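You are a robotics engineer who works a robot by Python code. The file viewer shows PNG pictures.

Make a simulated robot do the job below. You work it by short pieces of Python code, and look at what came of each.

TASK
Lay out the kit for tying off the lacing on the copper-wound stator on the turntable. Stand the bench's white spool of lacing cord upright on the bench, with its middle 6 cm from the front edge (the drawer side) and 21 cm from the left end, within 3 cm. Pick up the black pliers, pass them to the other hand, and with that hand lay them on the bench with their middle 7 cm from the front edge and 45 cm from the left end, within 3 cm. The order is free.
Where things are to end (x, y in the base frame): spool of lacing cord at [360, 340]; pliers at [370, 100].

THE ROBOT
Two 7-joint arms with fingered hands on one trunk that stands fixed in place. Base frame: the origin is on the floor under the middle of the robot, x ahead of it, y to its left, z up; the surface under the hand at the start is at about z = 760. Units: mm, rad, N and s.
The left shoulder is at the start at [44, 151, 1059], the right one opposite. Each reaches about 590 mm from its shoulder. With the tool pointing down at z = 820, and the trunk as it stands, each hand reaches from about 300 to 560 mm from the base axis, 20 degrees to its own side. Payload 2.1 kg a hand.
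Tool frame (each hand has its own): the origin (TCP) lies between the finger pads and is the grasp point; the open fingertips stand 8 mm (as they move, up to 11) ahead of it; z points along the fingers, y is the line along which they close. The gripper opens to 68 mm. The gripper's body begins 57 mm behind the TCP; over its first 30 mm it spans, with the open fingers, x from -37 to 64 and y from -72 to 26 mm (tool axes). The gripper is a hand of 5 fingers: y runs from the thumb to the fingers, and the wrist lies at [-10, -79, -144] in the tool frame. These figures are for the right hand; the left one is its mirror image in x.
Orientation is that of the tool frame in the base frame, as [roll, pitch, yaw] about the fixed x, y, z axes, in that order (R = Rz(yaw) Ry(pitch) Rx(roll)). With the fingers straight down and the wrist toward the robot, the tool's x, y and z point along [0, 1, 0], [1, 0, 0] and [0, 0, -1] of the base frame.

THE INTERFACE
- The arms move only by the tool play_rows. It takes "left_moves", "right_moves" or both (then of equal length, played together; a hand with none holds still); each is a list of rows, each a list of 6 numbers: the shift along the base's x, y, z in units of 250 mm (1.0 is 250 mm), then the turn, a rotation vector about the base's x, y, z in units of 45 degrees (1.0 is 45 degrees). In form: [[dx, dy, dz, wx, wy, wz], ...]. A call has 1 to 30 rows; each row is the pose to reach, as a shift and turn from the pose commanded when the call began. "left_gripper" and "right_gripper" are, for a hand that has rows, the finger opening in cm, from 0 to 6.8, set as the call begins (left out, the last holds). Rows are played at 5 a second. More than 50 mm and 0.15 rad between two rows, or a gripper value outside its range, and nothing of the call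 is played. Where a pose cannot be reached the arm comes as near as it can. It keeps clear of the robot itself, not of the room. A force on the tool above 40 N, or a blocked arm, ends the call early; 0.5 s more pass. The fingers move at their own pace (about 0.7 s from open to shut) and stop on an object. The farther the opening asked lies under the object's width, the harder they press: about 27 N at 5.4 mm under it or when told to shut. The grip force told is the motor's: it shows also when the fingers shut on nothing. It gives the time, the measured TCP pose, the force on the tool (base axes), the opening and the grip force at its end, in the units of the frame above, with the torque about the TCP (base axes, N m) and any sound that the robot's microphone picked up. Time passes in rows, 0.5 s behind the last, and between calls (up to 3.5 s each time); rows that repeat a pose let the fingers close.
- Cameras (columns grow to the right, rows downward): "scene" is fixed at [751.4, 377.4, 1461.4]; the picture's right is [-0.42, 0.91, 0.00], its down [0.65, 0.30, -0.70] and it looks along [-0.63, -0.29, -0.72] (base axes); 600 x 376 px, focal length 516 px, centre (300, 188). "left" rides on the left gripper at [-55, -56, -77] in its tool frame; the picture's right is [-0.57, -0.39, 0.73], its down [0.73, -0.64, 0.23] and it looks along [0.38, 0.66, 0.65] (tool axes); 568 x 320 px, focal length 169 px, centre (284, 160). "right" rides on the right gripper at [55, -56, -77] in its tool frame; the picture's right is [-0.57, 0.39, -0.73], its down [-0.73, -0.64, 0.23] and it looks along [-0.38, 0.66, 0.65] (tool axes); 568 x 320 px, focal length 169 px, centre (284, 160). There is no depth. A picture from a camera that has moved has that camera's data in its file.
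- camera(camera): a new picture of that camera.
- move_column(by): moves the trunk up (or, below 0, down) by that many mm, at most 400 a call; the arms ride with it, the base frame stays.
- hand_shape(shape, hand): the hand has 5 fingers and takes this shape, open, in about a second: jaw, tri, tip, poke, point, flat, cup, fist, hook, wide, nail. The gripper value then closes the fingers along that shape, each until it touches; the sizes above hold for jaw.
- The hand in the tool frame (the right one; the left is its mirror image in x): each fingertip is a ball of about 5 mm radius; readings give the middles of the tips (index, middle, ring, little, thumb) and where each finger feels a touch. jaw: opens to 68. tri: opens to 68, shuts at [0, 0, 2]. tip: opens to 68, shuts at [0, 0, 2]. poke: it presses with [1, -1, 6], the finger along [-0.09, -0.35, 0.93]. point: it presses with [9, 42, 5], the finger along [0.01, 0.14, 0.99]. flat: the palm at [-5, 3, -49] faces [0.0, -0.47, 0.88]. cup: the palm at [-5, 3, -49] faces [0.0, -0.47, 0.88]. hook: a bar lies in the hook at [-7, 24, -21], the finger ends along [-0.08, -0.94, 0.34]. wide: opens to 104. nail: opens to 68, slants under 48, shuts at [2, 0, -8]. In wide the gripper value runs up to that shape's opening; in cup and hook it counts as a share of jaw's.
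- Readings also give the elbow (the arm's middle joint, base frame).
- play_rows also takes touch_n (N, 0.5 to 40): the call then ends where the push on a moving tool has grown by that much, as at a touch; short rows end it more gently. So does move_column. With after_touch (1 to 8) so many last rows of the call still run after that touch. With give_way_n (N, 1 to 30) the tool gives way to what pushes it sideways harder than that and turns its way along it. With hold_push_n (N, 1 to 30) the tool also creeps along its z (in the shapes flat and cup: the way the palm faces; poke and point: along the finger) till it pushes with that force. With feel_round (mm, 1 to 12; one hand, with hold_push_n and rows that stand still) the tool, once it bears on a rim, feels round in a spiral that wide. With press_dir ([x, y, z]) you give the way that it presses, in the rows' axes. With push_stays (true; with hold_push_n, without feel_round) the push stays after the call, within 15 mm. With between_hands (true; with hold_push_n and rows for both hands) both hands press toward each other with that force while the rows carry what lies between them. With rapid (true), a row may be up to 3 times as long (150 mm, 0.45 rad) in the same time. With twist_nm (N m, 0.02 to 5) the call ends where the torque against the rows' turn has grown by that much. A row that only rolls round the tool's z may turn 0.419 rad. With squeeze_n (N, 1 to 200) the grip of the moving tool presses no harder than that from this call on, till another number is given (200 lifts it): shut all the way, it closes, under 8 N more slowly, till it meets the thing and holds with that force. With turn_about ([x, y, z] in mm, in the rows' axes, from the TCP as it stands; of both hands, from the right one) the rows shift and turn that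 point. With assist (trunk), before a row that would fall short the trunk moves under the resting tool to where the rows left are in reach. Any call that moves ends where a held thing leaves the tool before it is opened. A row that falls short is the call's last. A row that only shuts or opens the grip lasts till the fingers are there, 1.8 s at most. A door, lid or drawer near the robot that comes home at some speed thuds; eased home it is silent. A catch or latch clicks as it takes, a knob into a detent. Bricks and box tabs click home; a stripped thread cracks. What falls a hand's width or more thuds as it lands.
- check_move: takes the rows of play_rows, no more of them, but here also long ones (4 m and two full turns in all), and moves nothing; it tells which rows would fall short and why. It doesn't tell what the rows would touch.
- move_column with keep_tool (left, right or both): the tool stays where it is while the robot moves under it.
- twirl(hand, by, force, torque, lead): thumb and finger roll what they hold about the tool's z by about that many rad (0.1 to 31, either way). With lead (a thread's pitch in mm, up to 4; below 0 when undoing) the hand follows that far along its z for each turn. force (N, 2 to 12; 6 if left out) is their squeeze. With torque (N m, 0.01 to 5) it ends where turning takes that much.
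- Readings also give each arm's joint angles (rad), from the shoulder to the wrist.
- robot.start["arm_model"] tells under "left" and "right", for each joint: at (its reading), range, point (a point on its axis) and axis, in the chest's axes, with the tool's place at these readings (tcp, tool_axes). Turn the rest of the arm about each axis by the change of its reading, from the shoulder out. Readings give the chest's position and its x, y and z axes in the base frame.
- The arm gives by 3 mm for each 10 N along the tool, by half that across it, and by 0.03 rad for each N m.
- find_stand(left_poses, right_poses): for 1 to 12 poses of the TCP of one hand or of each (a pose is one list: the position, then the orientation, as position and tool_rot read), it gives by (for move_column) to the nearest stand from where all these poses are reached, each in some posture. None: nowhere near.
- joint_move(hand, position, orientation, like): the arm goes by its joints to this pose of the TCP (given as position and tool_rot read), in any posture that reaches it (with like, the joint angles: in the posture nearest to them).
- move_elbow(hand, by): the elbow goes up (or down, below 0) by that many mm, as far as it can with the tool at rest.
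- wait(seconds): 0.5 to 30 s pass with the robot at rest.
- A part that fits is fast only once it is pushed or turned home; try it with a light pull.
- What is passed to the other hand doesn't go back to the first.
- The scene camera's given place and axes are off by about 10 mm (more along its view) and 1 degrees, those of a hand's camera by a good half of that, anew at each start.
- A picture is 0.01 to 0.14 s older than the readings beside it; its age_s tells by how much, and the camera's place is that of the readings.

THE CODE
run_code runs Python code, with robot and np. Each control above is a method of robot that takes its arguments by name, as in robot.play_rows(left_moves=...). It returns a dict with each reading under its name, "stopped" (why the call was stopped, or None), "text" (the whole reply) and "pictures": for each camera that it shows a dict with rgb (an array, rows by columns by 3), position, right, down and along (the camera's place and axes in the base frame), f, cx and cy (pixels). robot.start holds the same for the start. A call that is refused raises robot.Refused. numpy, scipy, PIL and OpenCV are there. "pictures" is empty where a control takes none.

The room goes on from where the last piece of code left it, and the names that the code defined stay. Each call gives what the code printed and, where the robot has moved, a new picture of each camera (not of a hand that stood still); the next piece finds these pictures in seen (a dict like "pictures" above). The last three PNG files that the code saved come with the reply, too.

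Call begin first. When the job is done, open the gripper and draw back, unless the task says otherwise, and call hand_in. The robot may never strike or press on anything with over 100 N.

Request:
begin()

```text
The code runs in /workdir/runs/start0.
clock: 0.0
left_position: [237.4, 303.4, 1035.3]
left_tool_rot: [-3.139, 0.0, 1.571]
left_wrist_force: [0.1, -0.7, -0.8]
left_wrist_torque: [0.01, -0.02, 0.0]
left_width: 67.9
left_grasp_force: 0.1
left_shape: jaw
left_fingertips: [[-3.6, 38.3, 2.3], [6.5, 38.8, 3.5], [17.7, 39.2, 0.5], [27.8, 36.7, -11.0], [-0.4, -38.7, 0.8]]
left_joint angles: [-0.23, 1.295, 1.243, 2.239, 1.597, -1.85, 0.421]
left_elbow: [40.7, 369.0, 1021.8]
right_position: [411.8, 39.1, 987.1]
right_tool_rot: [-3.139, 0.003, 1.572]
right_wrist_force: [-0.5, 0.9, 0.4]
right_wrist_torque: [-0.03, 0.01, 0.03]
right_width: 67.8
right_grasp_force: 0.2
right_shape: jaw
right_fingertips: [[4.4, 37.0, 2.1], [-7.4, 38.5, 3.2], [-18.4, 39.1, -0.5], [-28.1, 37.3, -11.6], [-0.3, -38.7, 0.7]]
right_joint angles: [1.758, 0.143, -1.344, 1.48, -2.145, 1.635, -1.89]
right_elbow: [262.5, -155.5, 1081.0]
trunk travel left (down, up): [-300.0, 604.0]
chest position: [27.6, 1.8, 1061.2]
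chest axes: [[0.9938, -0.0004, -0.1114], [0.0002, 1.0, -0.0021], [0.1114, 0.002, 0.9938]]
at 0 s; pictures: scene, right, left
```

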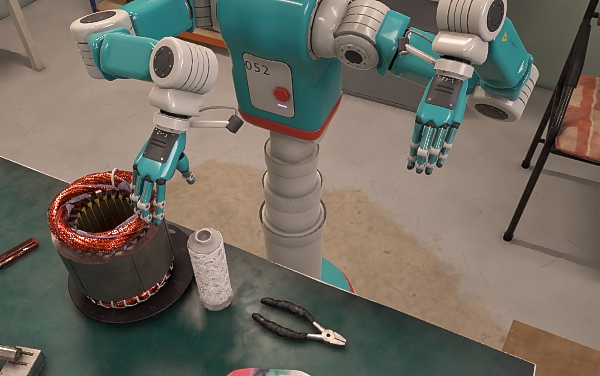

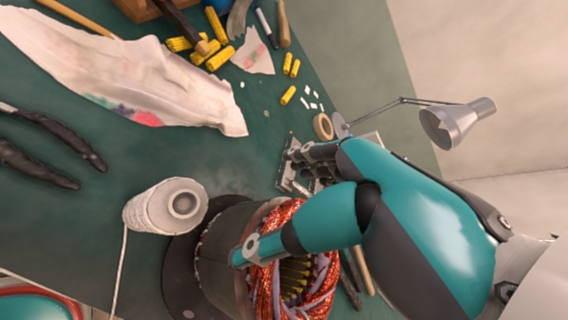

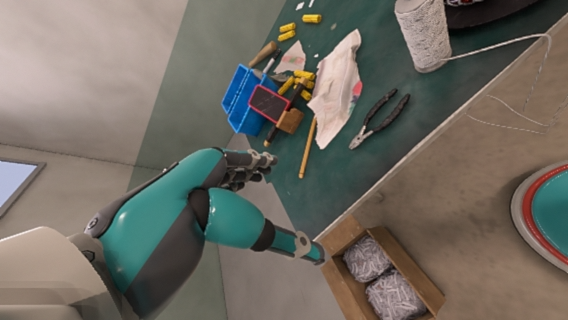

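```python
from PIL import Image
import cv2, json
S=robot.start
print({k:v for k,v in S.items() if k not in('pictures','text')})
P=S['pictures']
for k,p in P.items():
    print(k,{a:b for a,b in p.items() if a!='rgb'})
def ray(p,u,v):
    d=np.array(p['along'])+np.array(p['right'])*(u-p['cx'])/p['f']+np.array(p['down'])*(v-p['cy'])/p['f']
    return np.array(p['position'],float),d/np.linalg.norm(d)
def onz(p,u,v,z=760):
    o,d=ray(p,u,v); return o+d*(z-o[2])/d[2]
def proj(p,X):
    q=np.array(X,float)-np.array(p['position']); a=q@np.array(p['along'])
    return np.array([p['cx']+p['f']*(q@np.array(p['right']))/a,p['cy']+p['f']*(q@np.array(p['down']))/a])
def crop(p,box,s,name):
    im=Image.fromarray(np.array(p['rgb'],np.uint8)).crop(box)
    im=im.resize((im.width*s,im.height*s),Image.BICUBIC); im.save(name)
crop(P['scene'],(130,190,400,376),4,'a.png')
crop(P['left'],(284,0,568,200),4,'b.png')
crop(P['right'],(0,80,300,320),4,'c.png')
for uv in [(217,302),(262,300),(253,316),(346,342),(325,334),(535,364),(0,157),(350,293)]:
    print(uv,onz(P['scene'],*uv))
```

```text
{'stopped': None, 'clock': 0.0, 'left_position': [237.4, 303.4, 1035.3], 'left_tool_rot': [-3.139, 0.0, 1.571], 'left_wrist_force': [0.1, -0.7, -0.8], 'left_wrist_torque': [0.01, -0.02, 0.0], 'left_width': 67.9, 'left_grasp_force': 0.1, 'left_shape': 'jaw', 'left_fingertips': [[-3.6, 38.3, 2.3], [6.5, 38.8, 3.5], [17.7, 39.2, 0.5], [27.8, 36.7, -11.0], [-0.4, -38.7, 0.8]], 'left_joint angles': [-0.23, 1.295, 1.243, 2.239, 1.597, -1.85, 0.421], 'left_elbow': [40.7, 369.0, 1021.8], 'right_position': [411.8, 39.1, 987.1], 'right_tool_rot': [-3.139, 0.003, 1.572], 'right_wrist_force': [-0.5, 0.9, 0.4], 'right_wrist_torque': [-0.03, 0.01, 0.03], 'right_width': 67.8, 'right_grasp_force': 0.2, 'right_shape': 'jaw',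 'right_fingertips': [[4.4, 37.0, 2.1], [-7.4, 38.5, 3.2], [-18.4, 39.1, -0.5], [-28.1, 37.3, -11.6], [-0.3, -38.7, 0.7]], 'right_joint angles': [1.758, 0.143, -1.344, 1.48, -2.145, 1.635, -1.89], 'right_elbow': [262.5, -155.5, 1081.0], 'trunk travel left (down, up)': [-300.0, 604.0], 'chest position': [27.6, 1.8, 1061.2], 'chest axes': [[0.9938, -0.0004, -0.1114], [0.0002, 1.0, -0.0021], [0.1114, 0.002, 0.9938]], 'arm_model': {'left': {'at': [-0.23108, 1.29521, 1.24267, 2.23978, 1.59733, -1.85075, 0.4208], 'range': [[-1.15192, 2.96706], [-0.40143, 2.56563], [-2.56563, 2.56563], [0.03491, 2.51327], [-2.86234, 2.86234], [-2.00713, 2.00713], [-3.00197, 3.00197]], 'point': [[15.8, 89.5, 0.1], [15.8, 148.7, 0.2], [11.8, 211.7, -17.0], [15.6, 365.4, -36.6], [51.2, 363.0, 22.8], [112.3, 308.7, 132.9], [150.2, 308.9, 93.0]], 'axis': [[0.0002, -1.0, -0.0021], [0.9743, 0.0007, -0.2253], [0.0615, -0.9628, 0.2631], [0.8524, -0.0864, -0.5156], [-0.4455, 0.3962, -0.8029], [-0.2963, -0.9115, -0.2854], [-0.6889, -0.003, 0.7248]], 'slides': [False, False, False, False, False, False, False], 'tcp': [207.4, 299.4, -1.0], 'tool_axes': [[0.0002, 1.0, 0.0043], [0.9935, -0.0006, 0.114], [0.114, 0.0043, -0.9935]]}, 'right': {'at': [1.75685, 0.14382, -1.34355, 1.48039, -2.14536, 1.63572, -1.88967], 'range': [[-1.15192, 2.96706], [-0.40143, 2.56563], [-2.56563, 2.56563], [0.03491, 2.51327], [-2.86234, 2.86234], [-2.00713, 2.00713], [-3.00197, 3.00197]], 'point': [[15.9, -93.9, -0.3], [15.9, -153.0, -0.4], [79.6, -162.4, 11.8], [230.6, -159.9, 46.7], [266.6, -104.7, 68.0], [291.5, 25.1, 104.3], [329.4, 25.2, 64.5]], 'axis': [[0.0002, -1.0, -0.0021], [0.1888, 0.0021, -0.982], [0.9719, -0.1435, 0.1866], [-0.2157, -0.225, 0.9502], [0.1818, 0.9468, 0.2654], [-0.6881, 0.3153, -0.6535], [0.6892, 0.0023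, -0.7246]], 'slides': [False, False, False, False, False, False, False], 'tcp': [386.7, 35.4, -29.5], 'tool_axes': [[-0.0001, 1.0, 0.003], [0.9934, -0.0002, 0.1143], [0.1143, 0.003, -0.9934]]}}}
scene {'position': array([ 751.4,  377.4, 1461.4]), 'right': array([-0.4209,  0.9071,  0.    ]), 'down': array([ 0.6514,  0.3022, -0.6959]), 'along': array([-0.6313, -0.2929, -0.7181]), 'f': 516.5, 'cx': 300.0, 'cy': 188.0, 'age_s': 0.108}
right {'position': array([ 357.1,   94.2, 1062.4]), 'right': array([ 0.3867, -0.565 ,  0.7289]), 'down': array([-0.6419, -0.7324, -0.2271]), 'along': array([ 0.6621, -0.38  , -0.6459]), 'f': 169.2, 'cx': 284.0, 'cy': 160.0, 'age_s': 0.036}
left {'position': array([ 182.8,  248.7, 1111.1]), 'right': array([-0.3881, -0.5654, -0.7278]), 'down': array([-0.6381,  0.7346, -0.2304]), 'along': array([ 0.665 ,  0.375 , -0.6459]), 'f': 169.2, 'cx': 284.0, 'cy': 160.0, 'age_s': 0.054}
(217, 302) [413.54223022  78.1006624  760.        ]
(262, 300) [380.86043038 140.01657983 760.        ]
(253, 316) [411.49908622 140.68699136 760.        ]
(346, 342) [391.78169912 284.94346919 760.        ]
(325, 334) [392.92963927 251.98798616 760.        ]
(535, 364) [310.22311678 540.9911054  760.        ]
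(0, 157) [ 309.68941671 -491.56722749  760.        ]
(350, 293) [311.07491085 260.18062156 760.        ]
at 0 s; pictures: a.png, b.png, c.png
```

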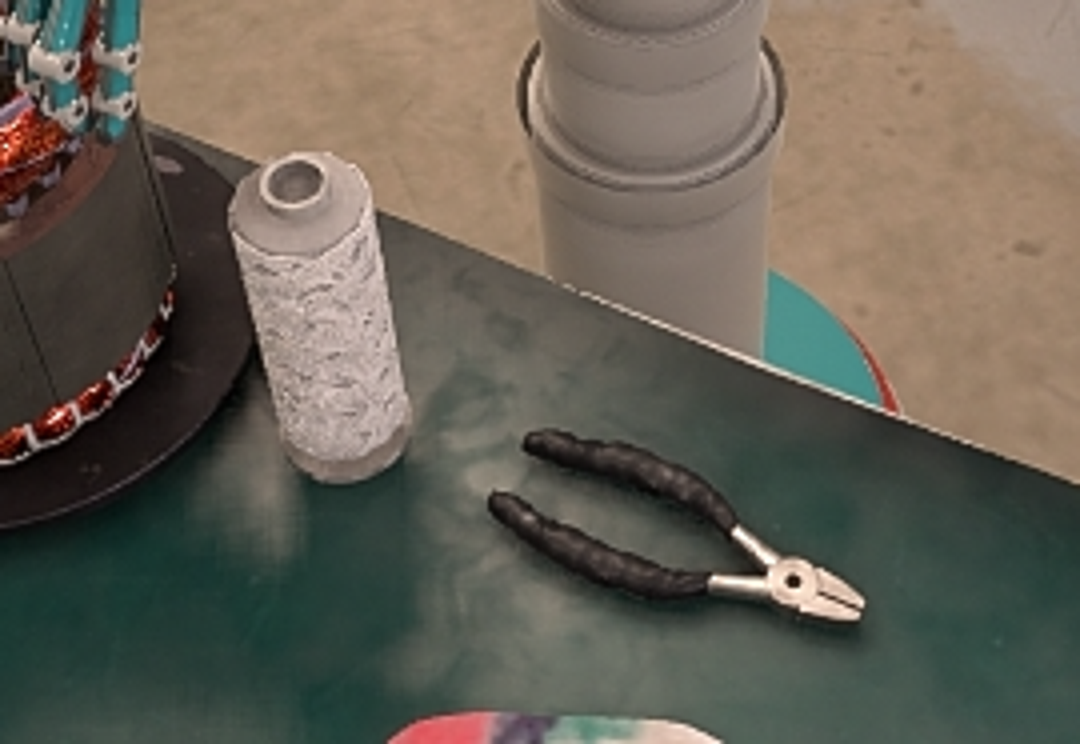

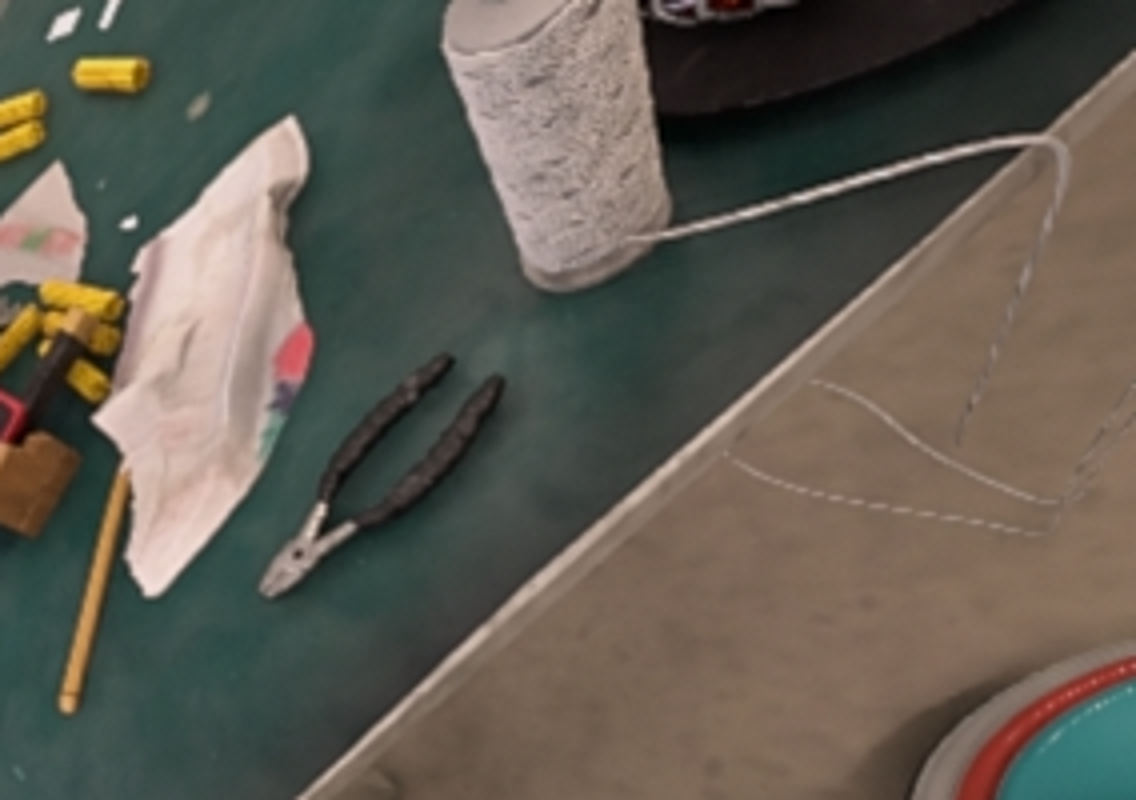

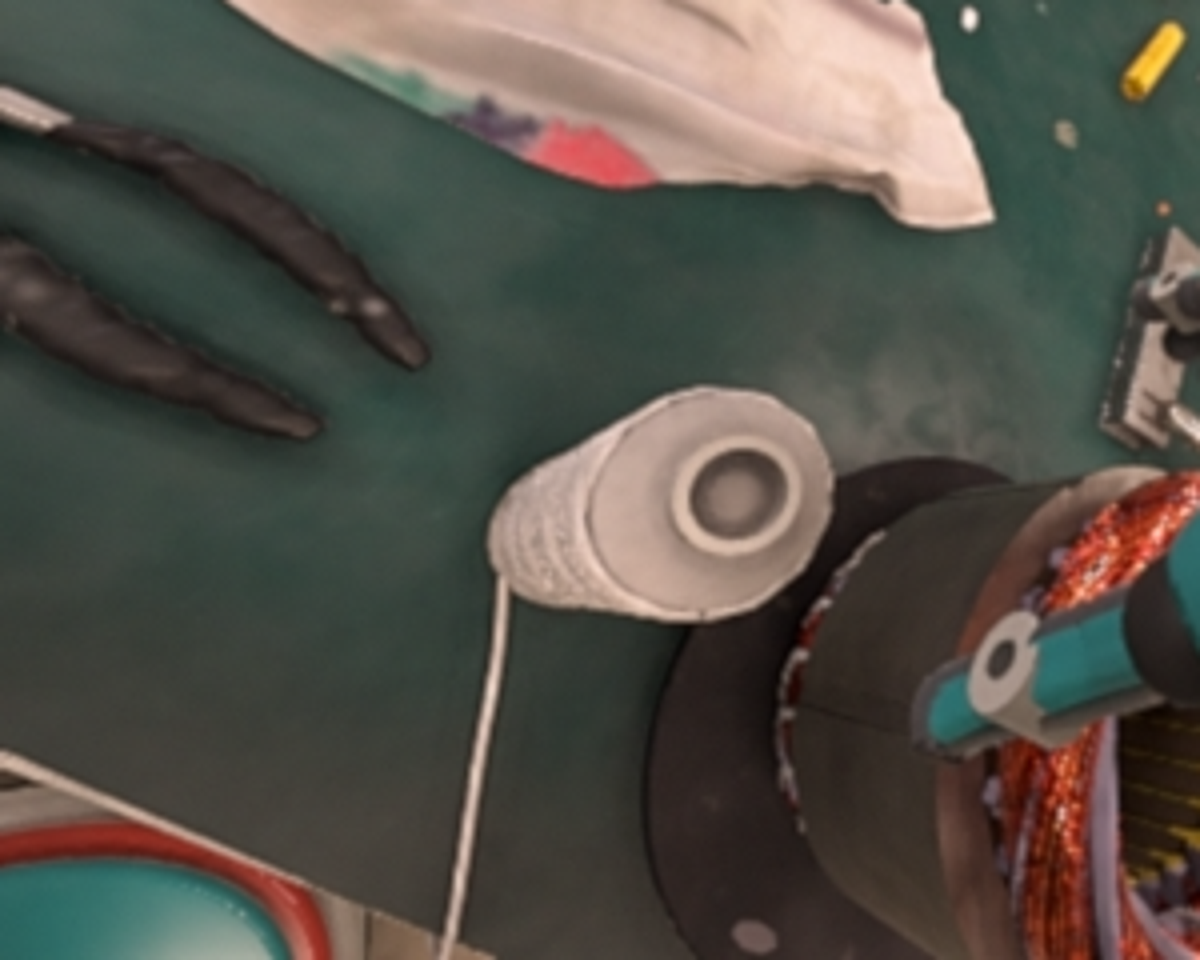

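```python
def tri(obs):
    A=np.zeros((3,3));b=np.zeros(3);R=[]
    for p,u,v in obs:
        o,d=ray(p,u,v);M=np.eye(3)-np.outer(d,d);A+=M;b+=M@o;R.append((o,d))
    X=np.linalg.solve(A,b)
    return X.round(1),[round(float(np.linalg.norm(np.cross(X-o,d))),1) for o,d in R]
np.set_printoptions(suppress=True,precision=2)
sc,L,R=P['scene'],P['left'],P['right']
s=lambda u,v:(sc,130+u/4,190+v/4)
l=lambda u,v:(L,284+u/4,v/4)
r=lambda u,v:(R,u/4,80+v/4)
print('spool top',tri([s(294,183),r(737,495)]))
print('h near',tri([s(527,443),l(497,378),r(318,428)]), tri([l(497,378),r(318,428)]))
print('h far',tri([s(492,497),l(450,358),r(422,362)]),tri([l(450,358),r(422,362)]))
print('pivot',tri([s(793,580),l(299,554)]))
print('nose',tri([s(862,610),l(266,594)]))
for n,o in dict(hn=l(497,378),hf=l(450,358),piv=l(299,554),nose=l(266,594),rhn=r(318,428),rhf=r(422,362)).items(): print(n,onz(*o,z=766))
print('edge L',[onz(*l(*uv)) for uv in [(300,797),(700,435),(1130,55)]])
print('edge R',[onz(*r(*uv)) for uv in [(0,755),(300,885)]])
print('turntable',[onz(*r(*uv),z=775) for uv in [(645,790),(660,690),(700,950),(840,478),(930,456),(1010,480)]])
print('turntable',[onz(*s(*uv),z=775) for uv in [(0,522),(100,495),(200,425),(250,340),(190,150)]])
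print('spool base',[onz(*l(*uv)) for uv in [(525,275),(560,293),(620,275),(668,225)]],[onz(*s(*uv)) for uv in [(290,462),(345,484),(400,458),(412,425)]])
print('spool rim',[onz(*r(*uv),z=890) for uv in [(590,520),(710,388),(833,490),(700,620)]])
print('cord',tri([l(630,241),r(503,575)]))
crop(sc,(0,130,300,376),4,'a.png')
crop(L,(350,0,568,160),5,'b.png')
```

```text
spool top (array([395.7,  61.3, 895.7]), [1.9, 1.9])
h near (array([380.4, 137.8, 756.3]), [1.3, 8.1, 8.8]) (array([380.4, 137.2, 756.9]), [8.4, 8.4])
h far (array([407.7, 137.6, 756.5]), [0.7, 8.1, 8.2]) (array([408.5, 137.2, 754.9]), [8.1, 8.1])
pivot (array([394.9, 259.2, 765.3]), [1.3, 1.3])
nose (array([394.2, 286.4, 763.2]), [1.4, 1.4])
hn [381.11 146.05 766.  ]
hf [407.4  146.21 766.  ]
piv [394.18 260.42 766.  ]
nose [392.14 287.44 766.  ]
rhn [374.6  129.47 766.  ]
rhf [401.55 129.59 766.  ]
edge L [array([301.31, 349.98, 760.  ]), array([303.51, 134.48, 760.  ]), array([302.92,  -5.65, 760.  ])]
edge R [array([297.15, 108.85, 760.  ]), array([295.88,  43.07, 760.  ])]
turntable [array([343.25,  -9.06, 775.  ]), array([365.89,   8.38, 775.  ]), array([317.13, -56.94, 775.  ]), array([454.  ,   8.39, 775.  ]), array([487.81, -17.56, 775.  ]), array([507.93, -59.93, 775.  ])]
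turntable [array([502.09, -16.04, 775.  ]), array([477.2 ,  10.83, 775.  ]), array([436.  ,  27.58, 775.  ]), array([394.79,  23.41, 775.  ]), array([322.77, -54.14, 775.  ])]
spool base [array([411.68, 100.09, 760.  ]), array([391.3 , 102.83, 760.  ]), array([375.9 ,  89.42, 760.  ]), array([376.07,  66.83, 760.  ])] [array([428.35,  60.97, 760.  ]), array([427.67,  85.34, 760.  ]), array([408.88,  98.73, 760.  ]), array([394.04,  95.5 , 760.  ])]
spool rim [array([378.36,  75.57, 890.  ]), array([411.26,  79.22, 890.  ]), array([412.  ,  42.11, 890.  ]), array([375.31,  45.91, 890.  ])]
cord (array([374. ,  74.1, 769.3]), [7.9, 7.9])
at 0 s; pictures: a.png, b.png
```

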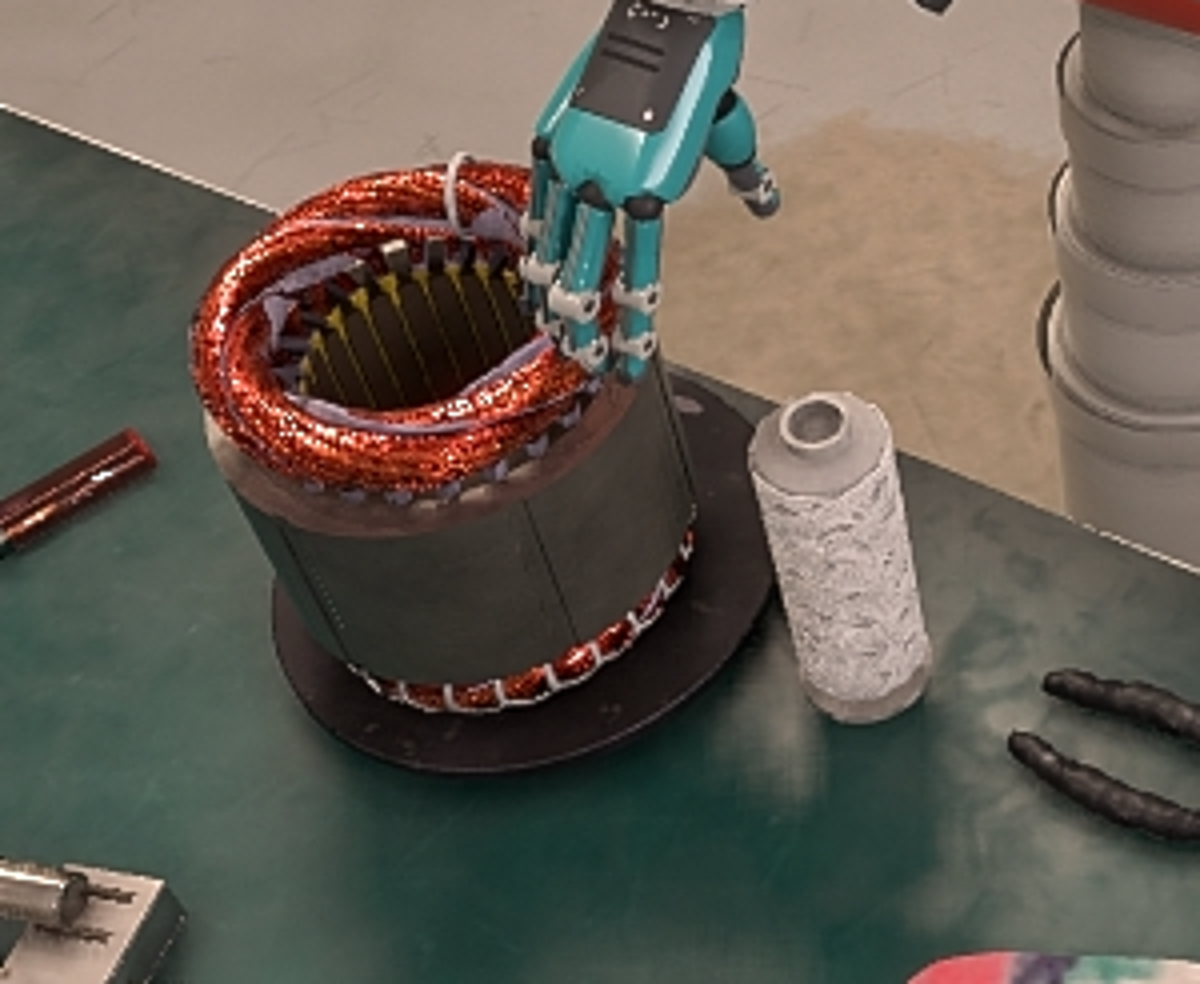

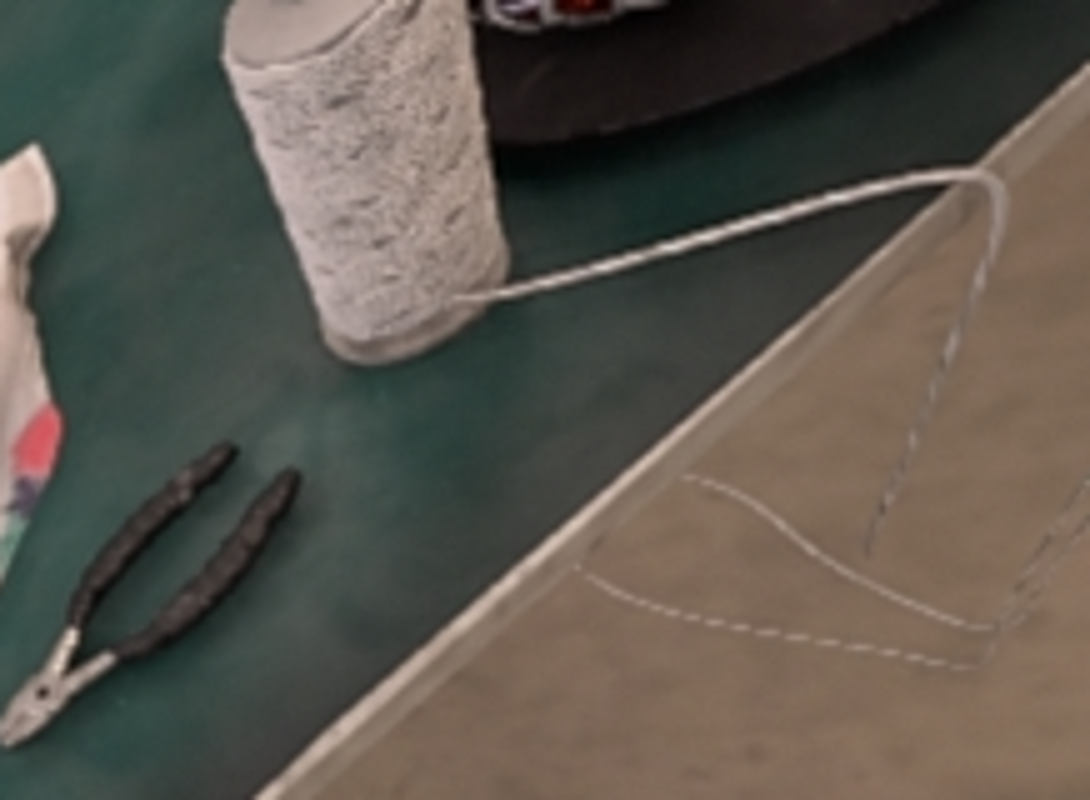

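```python
from scipy.spatial.transform import Rotation as Rot, Slerp
ST=dict(S)
def upd(r):
    global ST
    ST={**ST,**{k:v for k,v in r.items() if k!='pictures'}}
    return r
def pose(h):
    return np.array(ST[h+'_position'],float),Rot.from_euler('xyz',ST[h+'_tool_rot'])
R0=Rot.from_matrix(np.array([[0,1,0],[1,0,0],[0,0,-1]]).T)
def RZ(d): return Rot.from_euler('z',d,degrees=True)
def RX(d): return Rot.from_euler('x',d,degrees=True)
def RY(d): return Rot.from_euler('y',d,degrees=True)
def mkrows(h,pos=None,rot=None,step=25,rstep=0.1,n=None,hold=1,ease=True):
    p0,r0=pose(h)
    dp=np.zeros(3) if pos is None else np.array(pos,float)-p0
    w=np.zeros(3) if rot is None else (rot*r0.inv()).as_rotvec()
    k=1.35 if ease else 1
    if n is None: n=int(max(1,np.ceil(k*np.linalg.norm(dp)/step),np.ceil(k*np.linalg.norm(w)/rstep)))
    t=np.arange(1,n+1)/n
    if ease: t=0.4*t+0.6*(0.5-0.5*np.cos(np.pi*t))
    rows=[list(map(float,np.r_[dp*a/250,w*a/(np.pi/4)])) for a in t]
    return rows+[rows[-1]]*hold
def rep(r,hs=('left','right')):
    print('stopped:',r.get('stopped'),'clock',r.get('clock'))
    for h in hs:
        print(h,{k[len(h)+1:]:v for k,v in r.items() if k.startswith(h+'_') and k[len(h)+1:] not in('fingertips','shape')})
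    ex={k:v for k,v in r.items() if not k.startswith(('left_','right_')) and k not in('text','pictures','stopped','clock','chest axes','trunk travel left (down, up)')}
    print(ex)
def go(h,pos=None,rot=None,step=25,rstep=0.1,n=None,hold=1,ease=True,grip=None,quiet=False,**kw):
    rows=mkrows(h,pos,rot,step,rstep,n,hold,ease)
    a={h+'_moves':rows}
    if grip is not None: a[h+'_gripper']=grip
    r=upd(robot.play_rows(**a,**kw))
    if not quiet: rep(r,(h,))
    return r
def chk(h,pos=None,rot=None,**kw):
    r=robot.check_move(**{h+'_moves':mkrows(h,pos,rot,hold=0,**kw)}); print(r['text']); return r
PICS={'sc0':sc,'L0':L,'R0':R}
POSES={'L0':pose('left'),'R0':pose('right')}
def snap(h,name):
    r=robot.camera(camera=h); p=r['pictures'][h]; PICS[name]=p
    if h!='scene': POSES[name]=pose(h)
    return p
chk('right',[380,-200,1060],R0)
chk('right',[330,-230,1060],RZ(20)*R0)
```

```text
every row is in reach
right fingertips at the last pose, as now bent (base frame): [[418.0, -197.0, 1058.0], [419.0, -208.0, 1057.0], [419.0, -219.0, 1060.0], [417.0, -229.0, 1072.0], [341.0, -201.0, 1059.0]]
every row is in reach
right fingertips at the last pose, as now bent (base frame): [[364.0, -214.0, 1058.0], [369.0, -224.0, 1057.0], [373.0, -234.0, 1060.0], [374.0, -245.0, 1072.0], [293.0, -244.0, 1059.0]]
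at 0 s; pictures: scene
```

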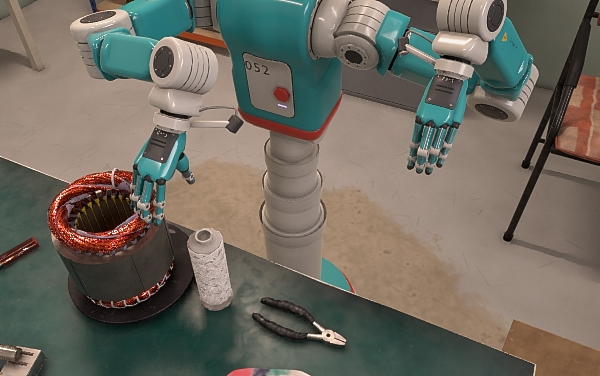

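```python
go('right',[400,110,1010],RZ(25)*R0); snap('right','R1')
go('right',[400,40,1030],RZ(55)*R0); snap('right','R2')
go('right',[340,-220,1060],RZ(15)*R0); snap('right','R3')
for n in ['R1','R2']: crop(PICS[n],(0,0,568,320),2,n+'.png')
```

```text
stopped: None clock 2.4
right {'position': [400.3, 109.6, 1011.5], 'tool_rot': [3.14, 0.002, 2.009], 'wrist_force': [0.3, 0.1, -0.9], 'wrist_torque': [0.01, -0.01, -0.01], 'width': 67.8, 'grasp_force': 0.0, 'joint angles': [1.864, -0.042, -1.339, 1.248, -1.962, 1.412, -2.283], 'elbow': [259.0, -115.3, 1101.0]}
{"right joints allow a turn about the tool's z of": [0.873, -0.524], 'chest position': [29.3, 1.5, 1056.9]}
stopped: None clock 4.5
right {'position': [399.4, 38.9, 1029.4], 'tool_rot': [-3.137, -0.004, 2.528], 'wrist_force': [0.3, -0.1, 0.9], 'wrist_torque': [0.03, 0.02, -0.01], 'width': 67.8, 'grasp_force': 0.0, 'joint angles': [1.792, 0.276, -1.173, 1.382, -1.646, 1.372, -2.978], 'elbow': [259.8, -189.0, 1088.8]}
{"right joints allow a turn about the tool's z of": [1.92, 0.0], 'chest position': [28.7, 2.4, 1057.0]}
stopped: None clock 8.7
right {'position': [339.8, -220.1, 1060.1], 'tool_rot': [3.138, -0.006, 1.836], 'wrist_force': [-0.4, 0.4, -0.5], 'wrist_torque': [0.0, -0.03, 0.02], 'width': 67.8, 'grasp_force': 0.1, 'joint angles': [1.798, 1.227, -0.988, 1.916, -1.567, 1.616, -2.709], 'elbow': [140.3, -346.6, 1078.7]}
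{"right joints allow a turn about the tool's z of": [2.443, -0.175], 'chest position': [27.4, 0.2, 1056.5]}
at 9 s; pictures: scene, right, R1.png, R2.png
```

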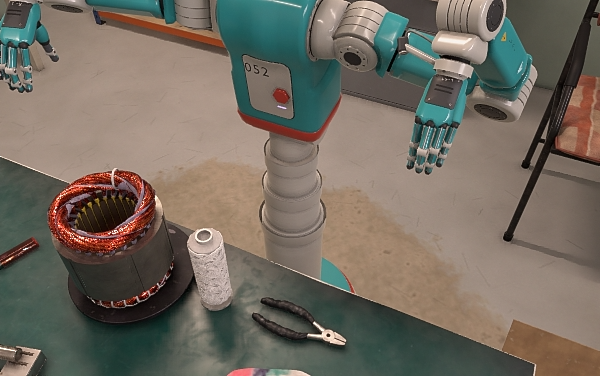

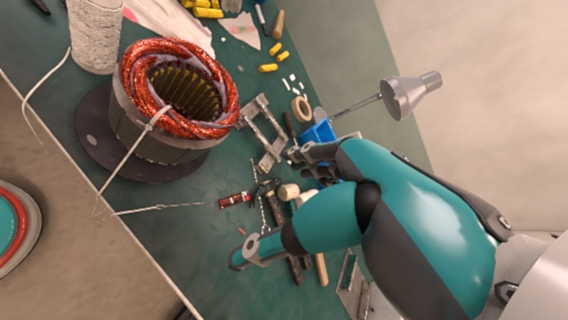

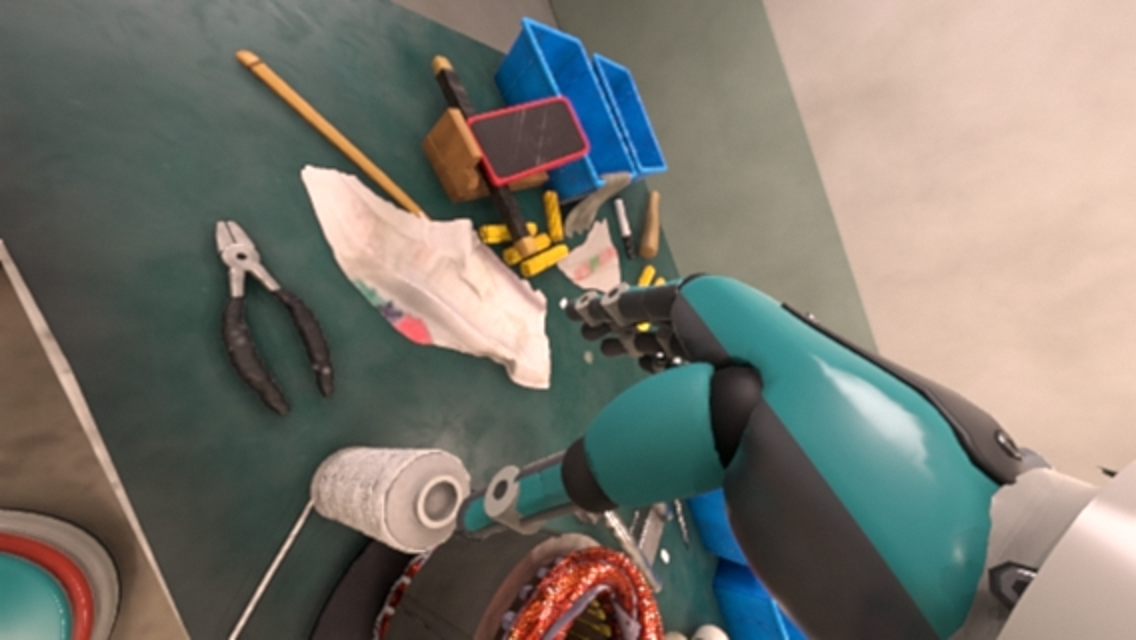

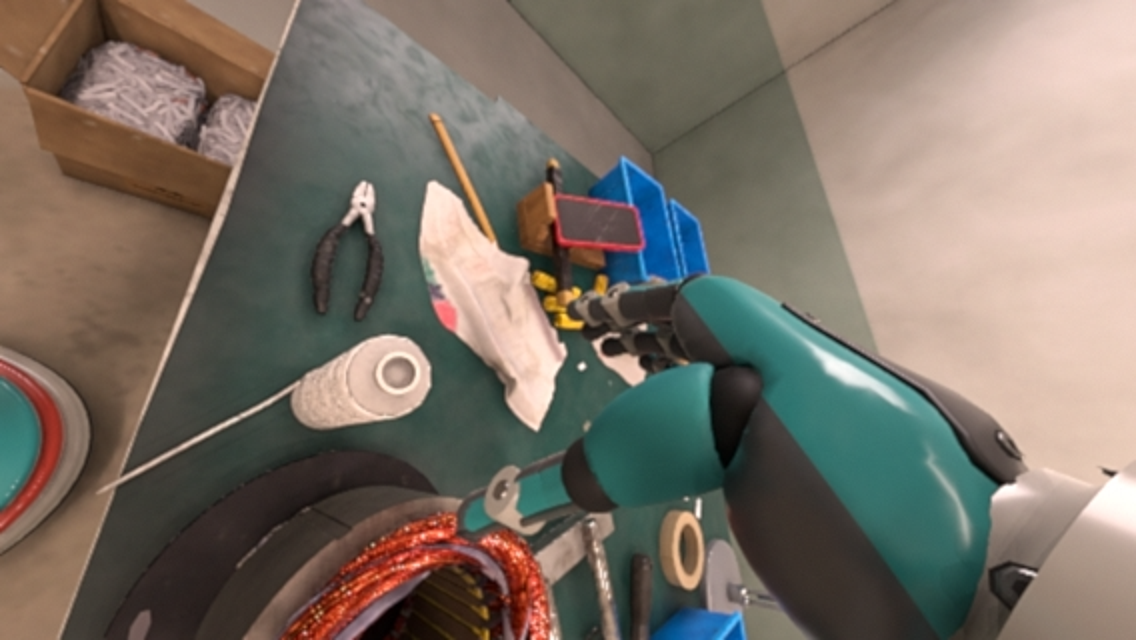

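```python
chk('left',[380,290,960],RZ(-10)*R0)
go('left',[380,290,960],RZ(-10)*R0); snap('left','L1')
go('left',[400,170,990],RZ(-45)*R0); snap('left','L2')
go('left',[395,70,990],RZ(-25)*R0); snap('left','L3')
for n in ['L1','L2','L3']: crop(PICS[n],(0,0,568,320),2,n+'.png')
```

```text
every row is in reach
left fingertips at the last pose, as now bent (base frame): [[416.0, 278.0, 959.0], [419.0, 289.0, 958.0], [421.0, 300.0, 961.0], [420.0, 310.0, 973.0], [341.0, 295.0, 960.0]]
stopped: None clock 11.7
left {'position': [380.1, 289.5, 962.0], 'tool_rot': [3.139, -0.002, 1.402], 'wrist_force': [-0.1, 0.0, -0.4], 'wrist_torque': [-0.02, 0.0, 0.0], 'width': 67.9, 'grasp_force': 0.0, 'joint angles': [-0.56, 1.805, 0.745, 1.772, 1.623, -0.958, 0.229], 'elbow': [100.9, 358.6, 1097.6]}
{"left joints allow a turn about the tool's z of": [1.571, -2.618], 'chest position': [28.7, 0.4, 1056.8]}
stopped: None clock 14.7
left {'position': [400.4, 168.4, 988.9], 'tool_rot': [-3.14, 0.006, 0.778], 'wrist_force': [0.3, 0.2, -0.8], 'wrist_torque': [0.02, 0.03, 0.04], 'width': 67.9, 'grasp_force': 0.1, 'joint angles': [-0.77, 2.173, 0.958, 1.648, 2.122, -0.906, -0.304], 'elbow': [163.0, 319.8, 1137.2]}
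{"left joints allow a turn about the tool's z of": [1.047, -1.92], 'chest position': [29.2, -0.1, 1056.8]}
stopped: None clock 16.3
left {'position': [394.1, 69.9, 988.8], 'tool_rot': [3.142, -0.006, 1.136], 'wrist_force': [-0.8, 0.2, 0.7], 'wrist_torque': [-0.03, -0.02, 0.0], 'width': 67.9, 'grasp_force': 0.0, 'joint angles': [-0.691, 2.515, 0.929, 1.869, 1.669, -0.78, 0.77], 'elbow': [192.1, 263.3, 1176.4]}
{"left joints allow a turn about the tool's z of": [1.222, -0.524], 'chest position': [29.4, -1.1, 1057.7]}
at 16 s; pictures: scene, left, L1.png, L2.png, L3.png
```

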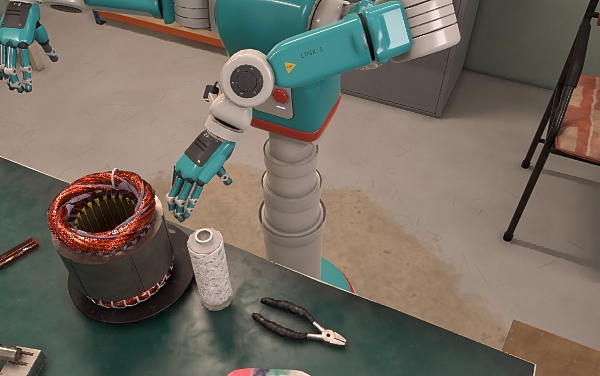

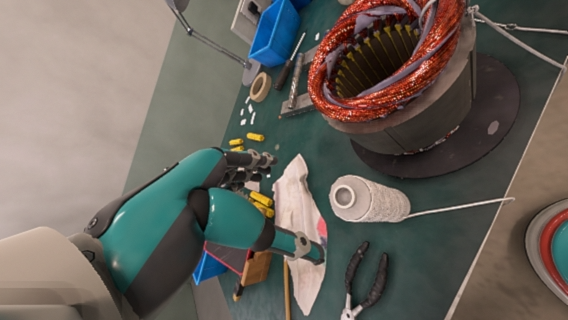

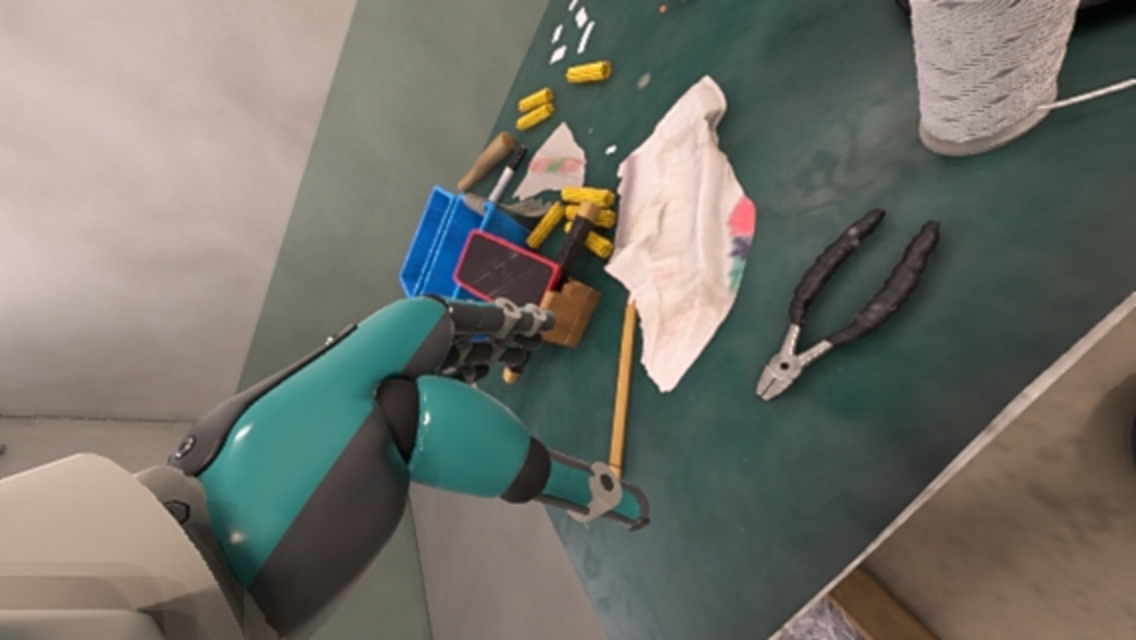

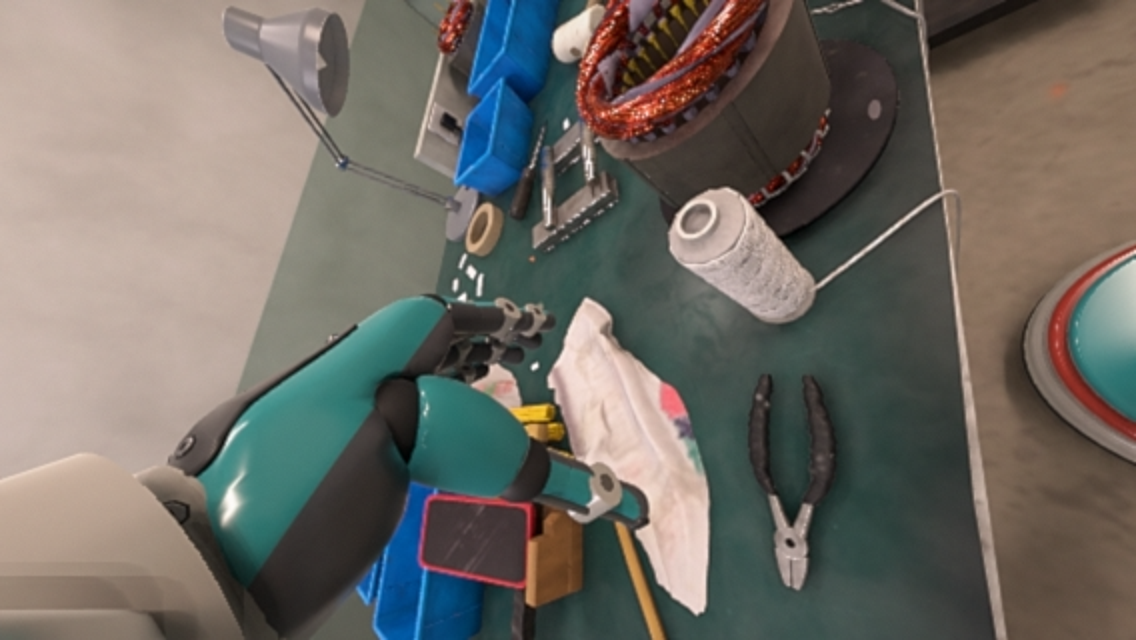

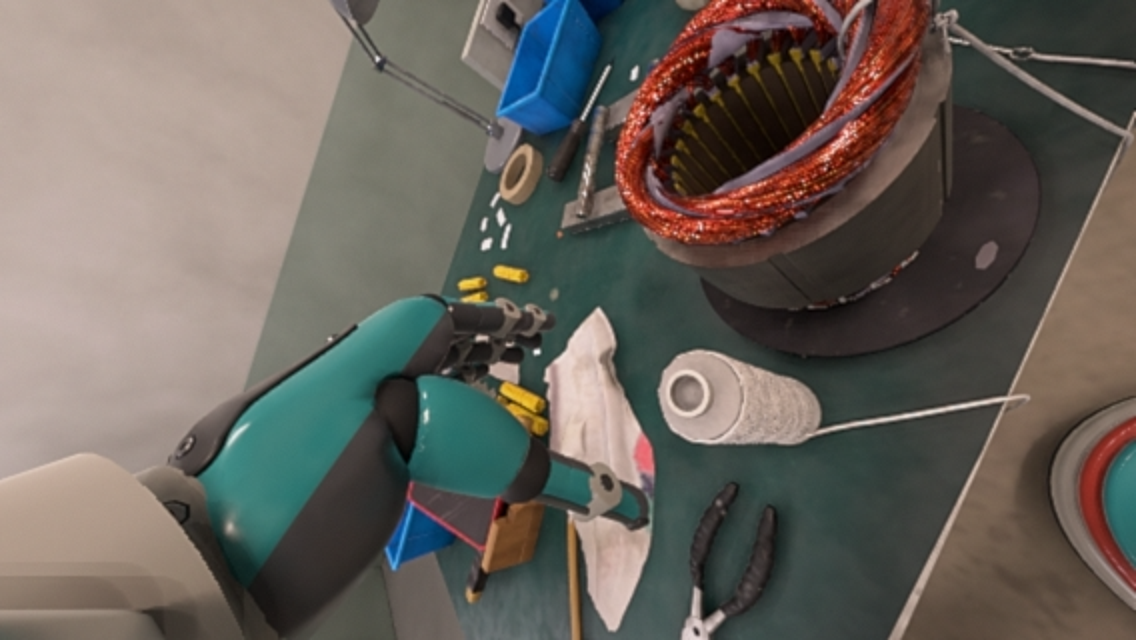

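```python
from scipy.optimize import least_squares
def o2(n,u,v): return (n,u/2,v/2)
sS=lambda u,v:('sc0',130+u/4,190+v/4)
lS=lambda u,v:('L0',284+u/4,v/4)
rS=lambda u,v:('R0',u/4,80+v/4)
F={
'pivot':[sS(793,580),lS(299,554),o2('L1',785,366),o2('L2',790,543),o2('L3',697,634),o2('R1',242,257),o2('R2',362,205)],
'nose':[sS(862,610),lS(266,594),o2('L1',763,398),o2('L2',794,588),o2('R1',226,221),o2('R2',364,182)],
'hn':[sS(527,443),lS(497,378),rS(318,428),o2('L1',935,223),o2('L2',808,376),o2('L3',771,507),o2('R1',285,413),o2('R2',322,313)],
'hf':[sS(492,497),lS(450,358),rS(422,362),o2('L1',882,211),o2('L2',767,375),o2('L3',734,484),o2('R1',328,396),o2('R2',359,319)],
'top':[sS(294,183),rS(737,495),o2('L2',698,219),o2('L3',688,393),o2('R1',440,501),o2('R2',398,373)],
'wsp':[lS(129,222),o2('L1',611,150),o2('L2',535,366),o2('L3',537,352),rS(968,19),o2('R2',582,367)],
'osp':[o2('L1',663,9),o2('L2',531,259),o2('L3',559,235),rS(1163,209)],
'gsp':[lS(199,105),o2('L1',644,81),o2('L3',554,295),rS(1065,134),o2('R1',588,357)],
'tsp':[o2('L2',874,109),o2('L3',987,255),rS(754,936),('R3',91.5,140),sS(165,163)],
'rag1':[o2('L1',707,76),o2('L2',587,298),o2('L3',599,307),o2('R1',548,387),o2('R2',538,430),rS(993,218),lS(291,115)],
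'rag2':[o2('L1',668,391),o2('L2',700,613),o2('L3',614,630),o2('R1',304,168),o2('R2',432,181),lS(150,597)],
}
CAL={'s':np.zeros(6),'L':np.zeros(6),'R':np.zeros(6)}
def corr(p,c):
    A=np.array([p['right'],p['down'],p['along']]).T
    A2=A@Rot.from_rotvec(c[:3]).as_matrix()
    q=dict(p); q['right'],q['down'],q['along']=A2.T; q['position']=np.array(p['position'])+A@c[3:]
    return q
def C(n): return corr(PICS[n],CAL[n[0]])
names=list(F)
X0=np.array([tri([(PICS[n],u,v) for n,u,v in F[k]])[0] for k in names])
def res(x):
    c={'s':x[:6],'L':x[6:12],'R':x[12:18]};X=x[18:].reshape(-1,3);out=[]
    cams={n:corr(PICS[n],c[n[0]]) for n in PICS}
    for k,Xk in zip(names,X):
        for n,u,v in F[k]: out+=list((proj(cams[n],Xk)-[u,v])/0.7)
    out+=list(c['s'][:3]/0.012)+list(c['s'][3:]/9)
    for h in 'LR': out+=list(c[h][:3]/0.008)+list(c[h][3:]/4)
    return np.array(out)
sol=least_squares(res,np.r_[np.zeros(18),X0.ravel()],loss='soft_l1',x_scale='jac')
x=sol.x;CAL={'s':x[:6],'L':x[6:12],'R':x[12:18]}
for k in CAL: print(k,np.degrees(CAL[k][:3]),CAL[k][3:])
XF=dict(zip(names,x[18:].reshape(-1,3)))
for k in names: print(k,XF[k],[round(float(np.linalg.norm(proj(C(n),XF[k])-[u,v])),1) for n,u,v in F[k]])
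print('edge',[onz(C('L2'),u/2,v/2) for u,v in [(925,60),(955,300),(992,630)]],[onz(C('R2'),u/2,v/2) for u,v in [(300,3),(200,280),(62,636)]],onz(C('sc0'),535,364),onz(C('sc0'),0,157))
print('spool base',[onz(C('L1'),u/2,v/2) for u,v in [(921,140),(955,156),(1000,146),(1047,112)]])
print('turntable',[onz(C('L3'),u/2,v/2,z=XF['tsp'][2]) for u,v in [(702,285),(760,345),(830,356),(930,335),(1010,270),(1040,190),(1000,122)]])
```

```text
s [ 0.35 -0.36 -0.33] [-1.34 -0.01  9.86]
L [0.23 0.81 0.27] [ 1.91 -5.65 -5.11]
R [-0.11 -0.42  0.69] [ 1.48 -0.99  2.92]
pivot [389.68 249.4  766.23] [0.2, 0.5, 0.2, 0.3, 1.3, 0.4, 1.0]
nose [388.81 276.82 764.5 ] [0.2, 0.5, 0.6, 0.1, 1.3, 1.6]
hn [377.42 132.23 760.56] [0.3, 1.5, 0.4, 0.3, 0.3, 0.1, 0.2, 0.4]
hf [404.96 132.43 761.82] [0.2, 0.6, 0.4, 0.7, 0.3, 0.5, 0.2, 0.3]
top [397.45  61.89 903.72] [0.3, 0.7, 0.4, 0.8, 1.1, 0.1]
wsp [727.38 130.64 748.88] [0.8, 0.6, 0.4, 0.3, 0.2, 0.5]
osp [778.88 -57.   747.63] [0.4, 0.2, 0.4, 0.4]
gsp [735.18  38.27 749.77] [0.9, 0.7, 0.3, 0.3, 0.2]
tsp [326.5  -70.68 769.52] [0.5, 0.5, 0.4, 0.5, 0.0]
rag1 [634.31  33.64 749.41] [0.6, 1.0, 0.1, 0.4, 0.7, 0.0, 1.0]
rag2 [457.26 327.06 753.63] [1.3, 0.7, 0.6, 0.5, 0.2, 0.5]
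edge [array([ 297.94, -102.91,  760.  ]), array([299.27,  81.85, 760.  ]), array([301.99, 259.54, 760.  ])] [array([300.27, 451.96, 760.  ]), array([301.18, 138.8 , 760.  ]), array([298.57, -68.48, 760.  ])] [302.78 529.86 760.  ] [ 309.04 -498.82  760.  ]
spool base [array([412.68,  85.02, 760.  ]), array([391.66,  92.31, 760.  ]), array([377.11,  84.02, 760.  ]), array([370.59,  64.16, 760.  ])]
turntable [array([492.45, -19.45, 769.52]), array([423.86,  19.06, 769.52]), array([377.77,  11.62, 769.52]), array([335.36, -18.04, 769.52]), array([316.23, -63.52, 769.52]), array([ 318.05, -110.73,  769.52]), array([ 344.18, -154.76,  769.52])]
at 16 s; pictures: none, as the robot has not moved
```

```python
def res2(x):
    z0=x[-1]; out=list(res(x[:-1])); X=dict(zip(names,x[18:-1].reshape(-1,3)))
    for k,dz,sg in [('wsp',1,1),('osp',1,1.5),('gsp',0,1),('rag1',1,2),('rag2',1,2),('hn',5,2),('hf',5,2),('pivot',10,2.5)]:
        out.append((X[k][2]-z0-dz)/sg)
    out.append((z0-760)/5); return np.array(out)
sol=least_squares(res2,np.r_[x,760],loss='soft_l1',x_scale='jac')
x2=sol.x;CAL={'s':x2[:6],'L':x2[6:12],'R':x2[12:18]};z0=x2[-1];print('z0',z0)
for k in CAL: print(k,np.degrees(CAL[k][:3]),CAL[k][3:])
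XF=dict(zip(names,x2[18:-1].reshape(-1,3)))
for k in names: print(k,XF[k],[round(float(np.linalg.norm(proj(C(n),XF[k])-[u,v])),1) for n,u,v in F[k]])
from PIL import ImageDraw
def overlay(p,polys,box,s,name,pts=()):
    im=Image.fromarray(np.array(p['rgb'],np.uint8)).crop(box); im=im.resize((im.width*s,im.height*s),Image.BICUBIC); d=ImageDraw.Draw(im)
    f=lambda X:tuple((proj(p,X)-box[:2])*s)
    for pl in polys: d.line([f(X) for X in pl],fill=(255,255,0),width=1)
    for X in pts:
        a=f(X); d.ellipse([a[0]-3,a[1]-3,a[0]+3,a[1]+3],outline=(255,0,255))
    im.save(name)
def circ(c,r,z): return [[c[0]+r*np.cos(t),c[1]+r*np.sin(t),z] for t in np.linspace(0,2*np.pi,50)]
c=XF['top']
pol=[circ(c,25,z0),circ(c,25,c[2]-18),circ(c,11,c[2])]
overlay(C('L2'),pol,(310,70,440,180),7,'a.png')
overlay(C('sc0'),pol,(160,215,260,320),7,'b.png')
overlay(C('R1'),pol,(140,200,260,300),7,'c.png')
```

```text
z0 755.9501901259331
s [ 0.36 -0.4  -0.27] [-0.41 -0.87  8.03]
L [0.37 0.59 0.23] [ 1.36 -5.11 -7.19]
R [-0.03 -0.25  0.65] [ 2.02 -1.35  1.11]
pivot [389.79 249.72 767.43] [0.2, 0.8, 0.2, 0.4, 1.3, 0.4, 0.9]
nose [388.94 277.12 766.  ] [0.3, 0.8, 0.8, 0.0, 1.2, 1.6]
hn [377.45 132.33 761.94] [0.3, 1.7, 0.4, 0.6, 0.2, 0.3, 0.1, 0.3]
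hf [405.07 132.53 763.07] [0.3, 0.9, 0.3, 0.8, 0.2, 0.6, 0.2, 0.4]
top [397.22  62.08 905.19] [0.3, 0.7, 0.4, 0.6, 1.0, 0.2]
wsp [721.84 130.59 756.7 ] [0.6, 1.2, 0.3, 0.1, 0.3, 0.7]
osp [771.78 -53.84 756.42] [1.0, 0.2, 0.3, 0.4]
gsp [731.7   39.22 755.86] [0.8, 1.0, 0.0, 0.3, 0.3]
tsp [326.49 -70.68 771.28] [0.4, 0.3, 0.2, 0.4, 0.0]
rag1 [631.25  34.64 755.69] [1.1, 1.0, 0.5, 0.5, 0.7, 0.0, 0.7]
rag2 [456.91 326.7  756.56] [1.3, 0.6, 0.8, 0.4, 0.2, 0.7]
at 16 s; pictures: a.png, b.png, c.png
```

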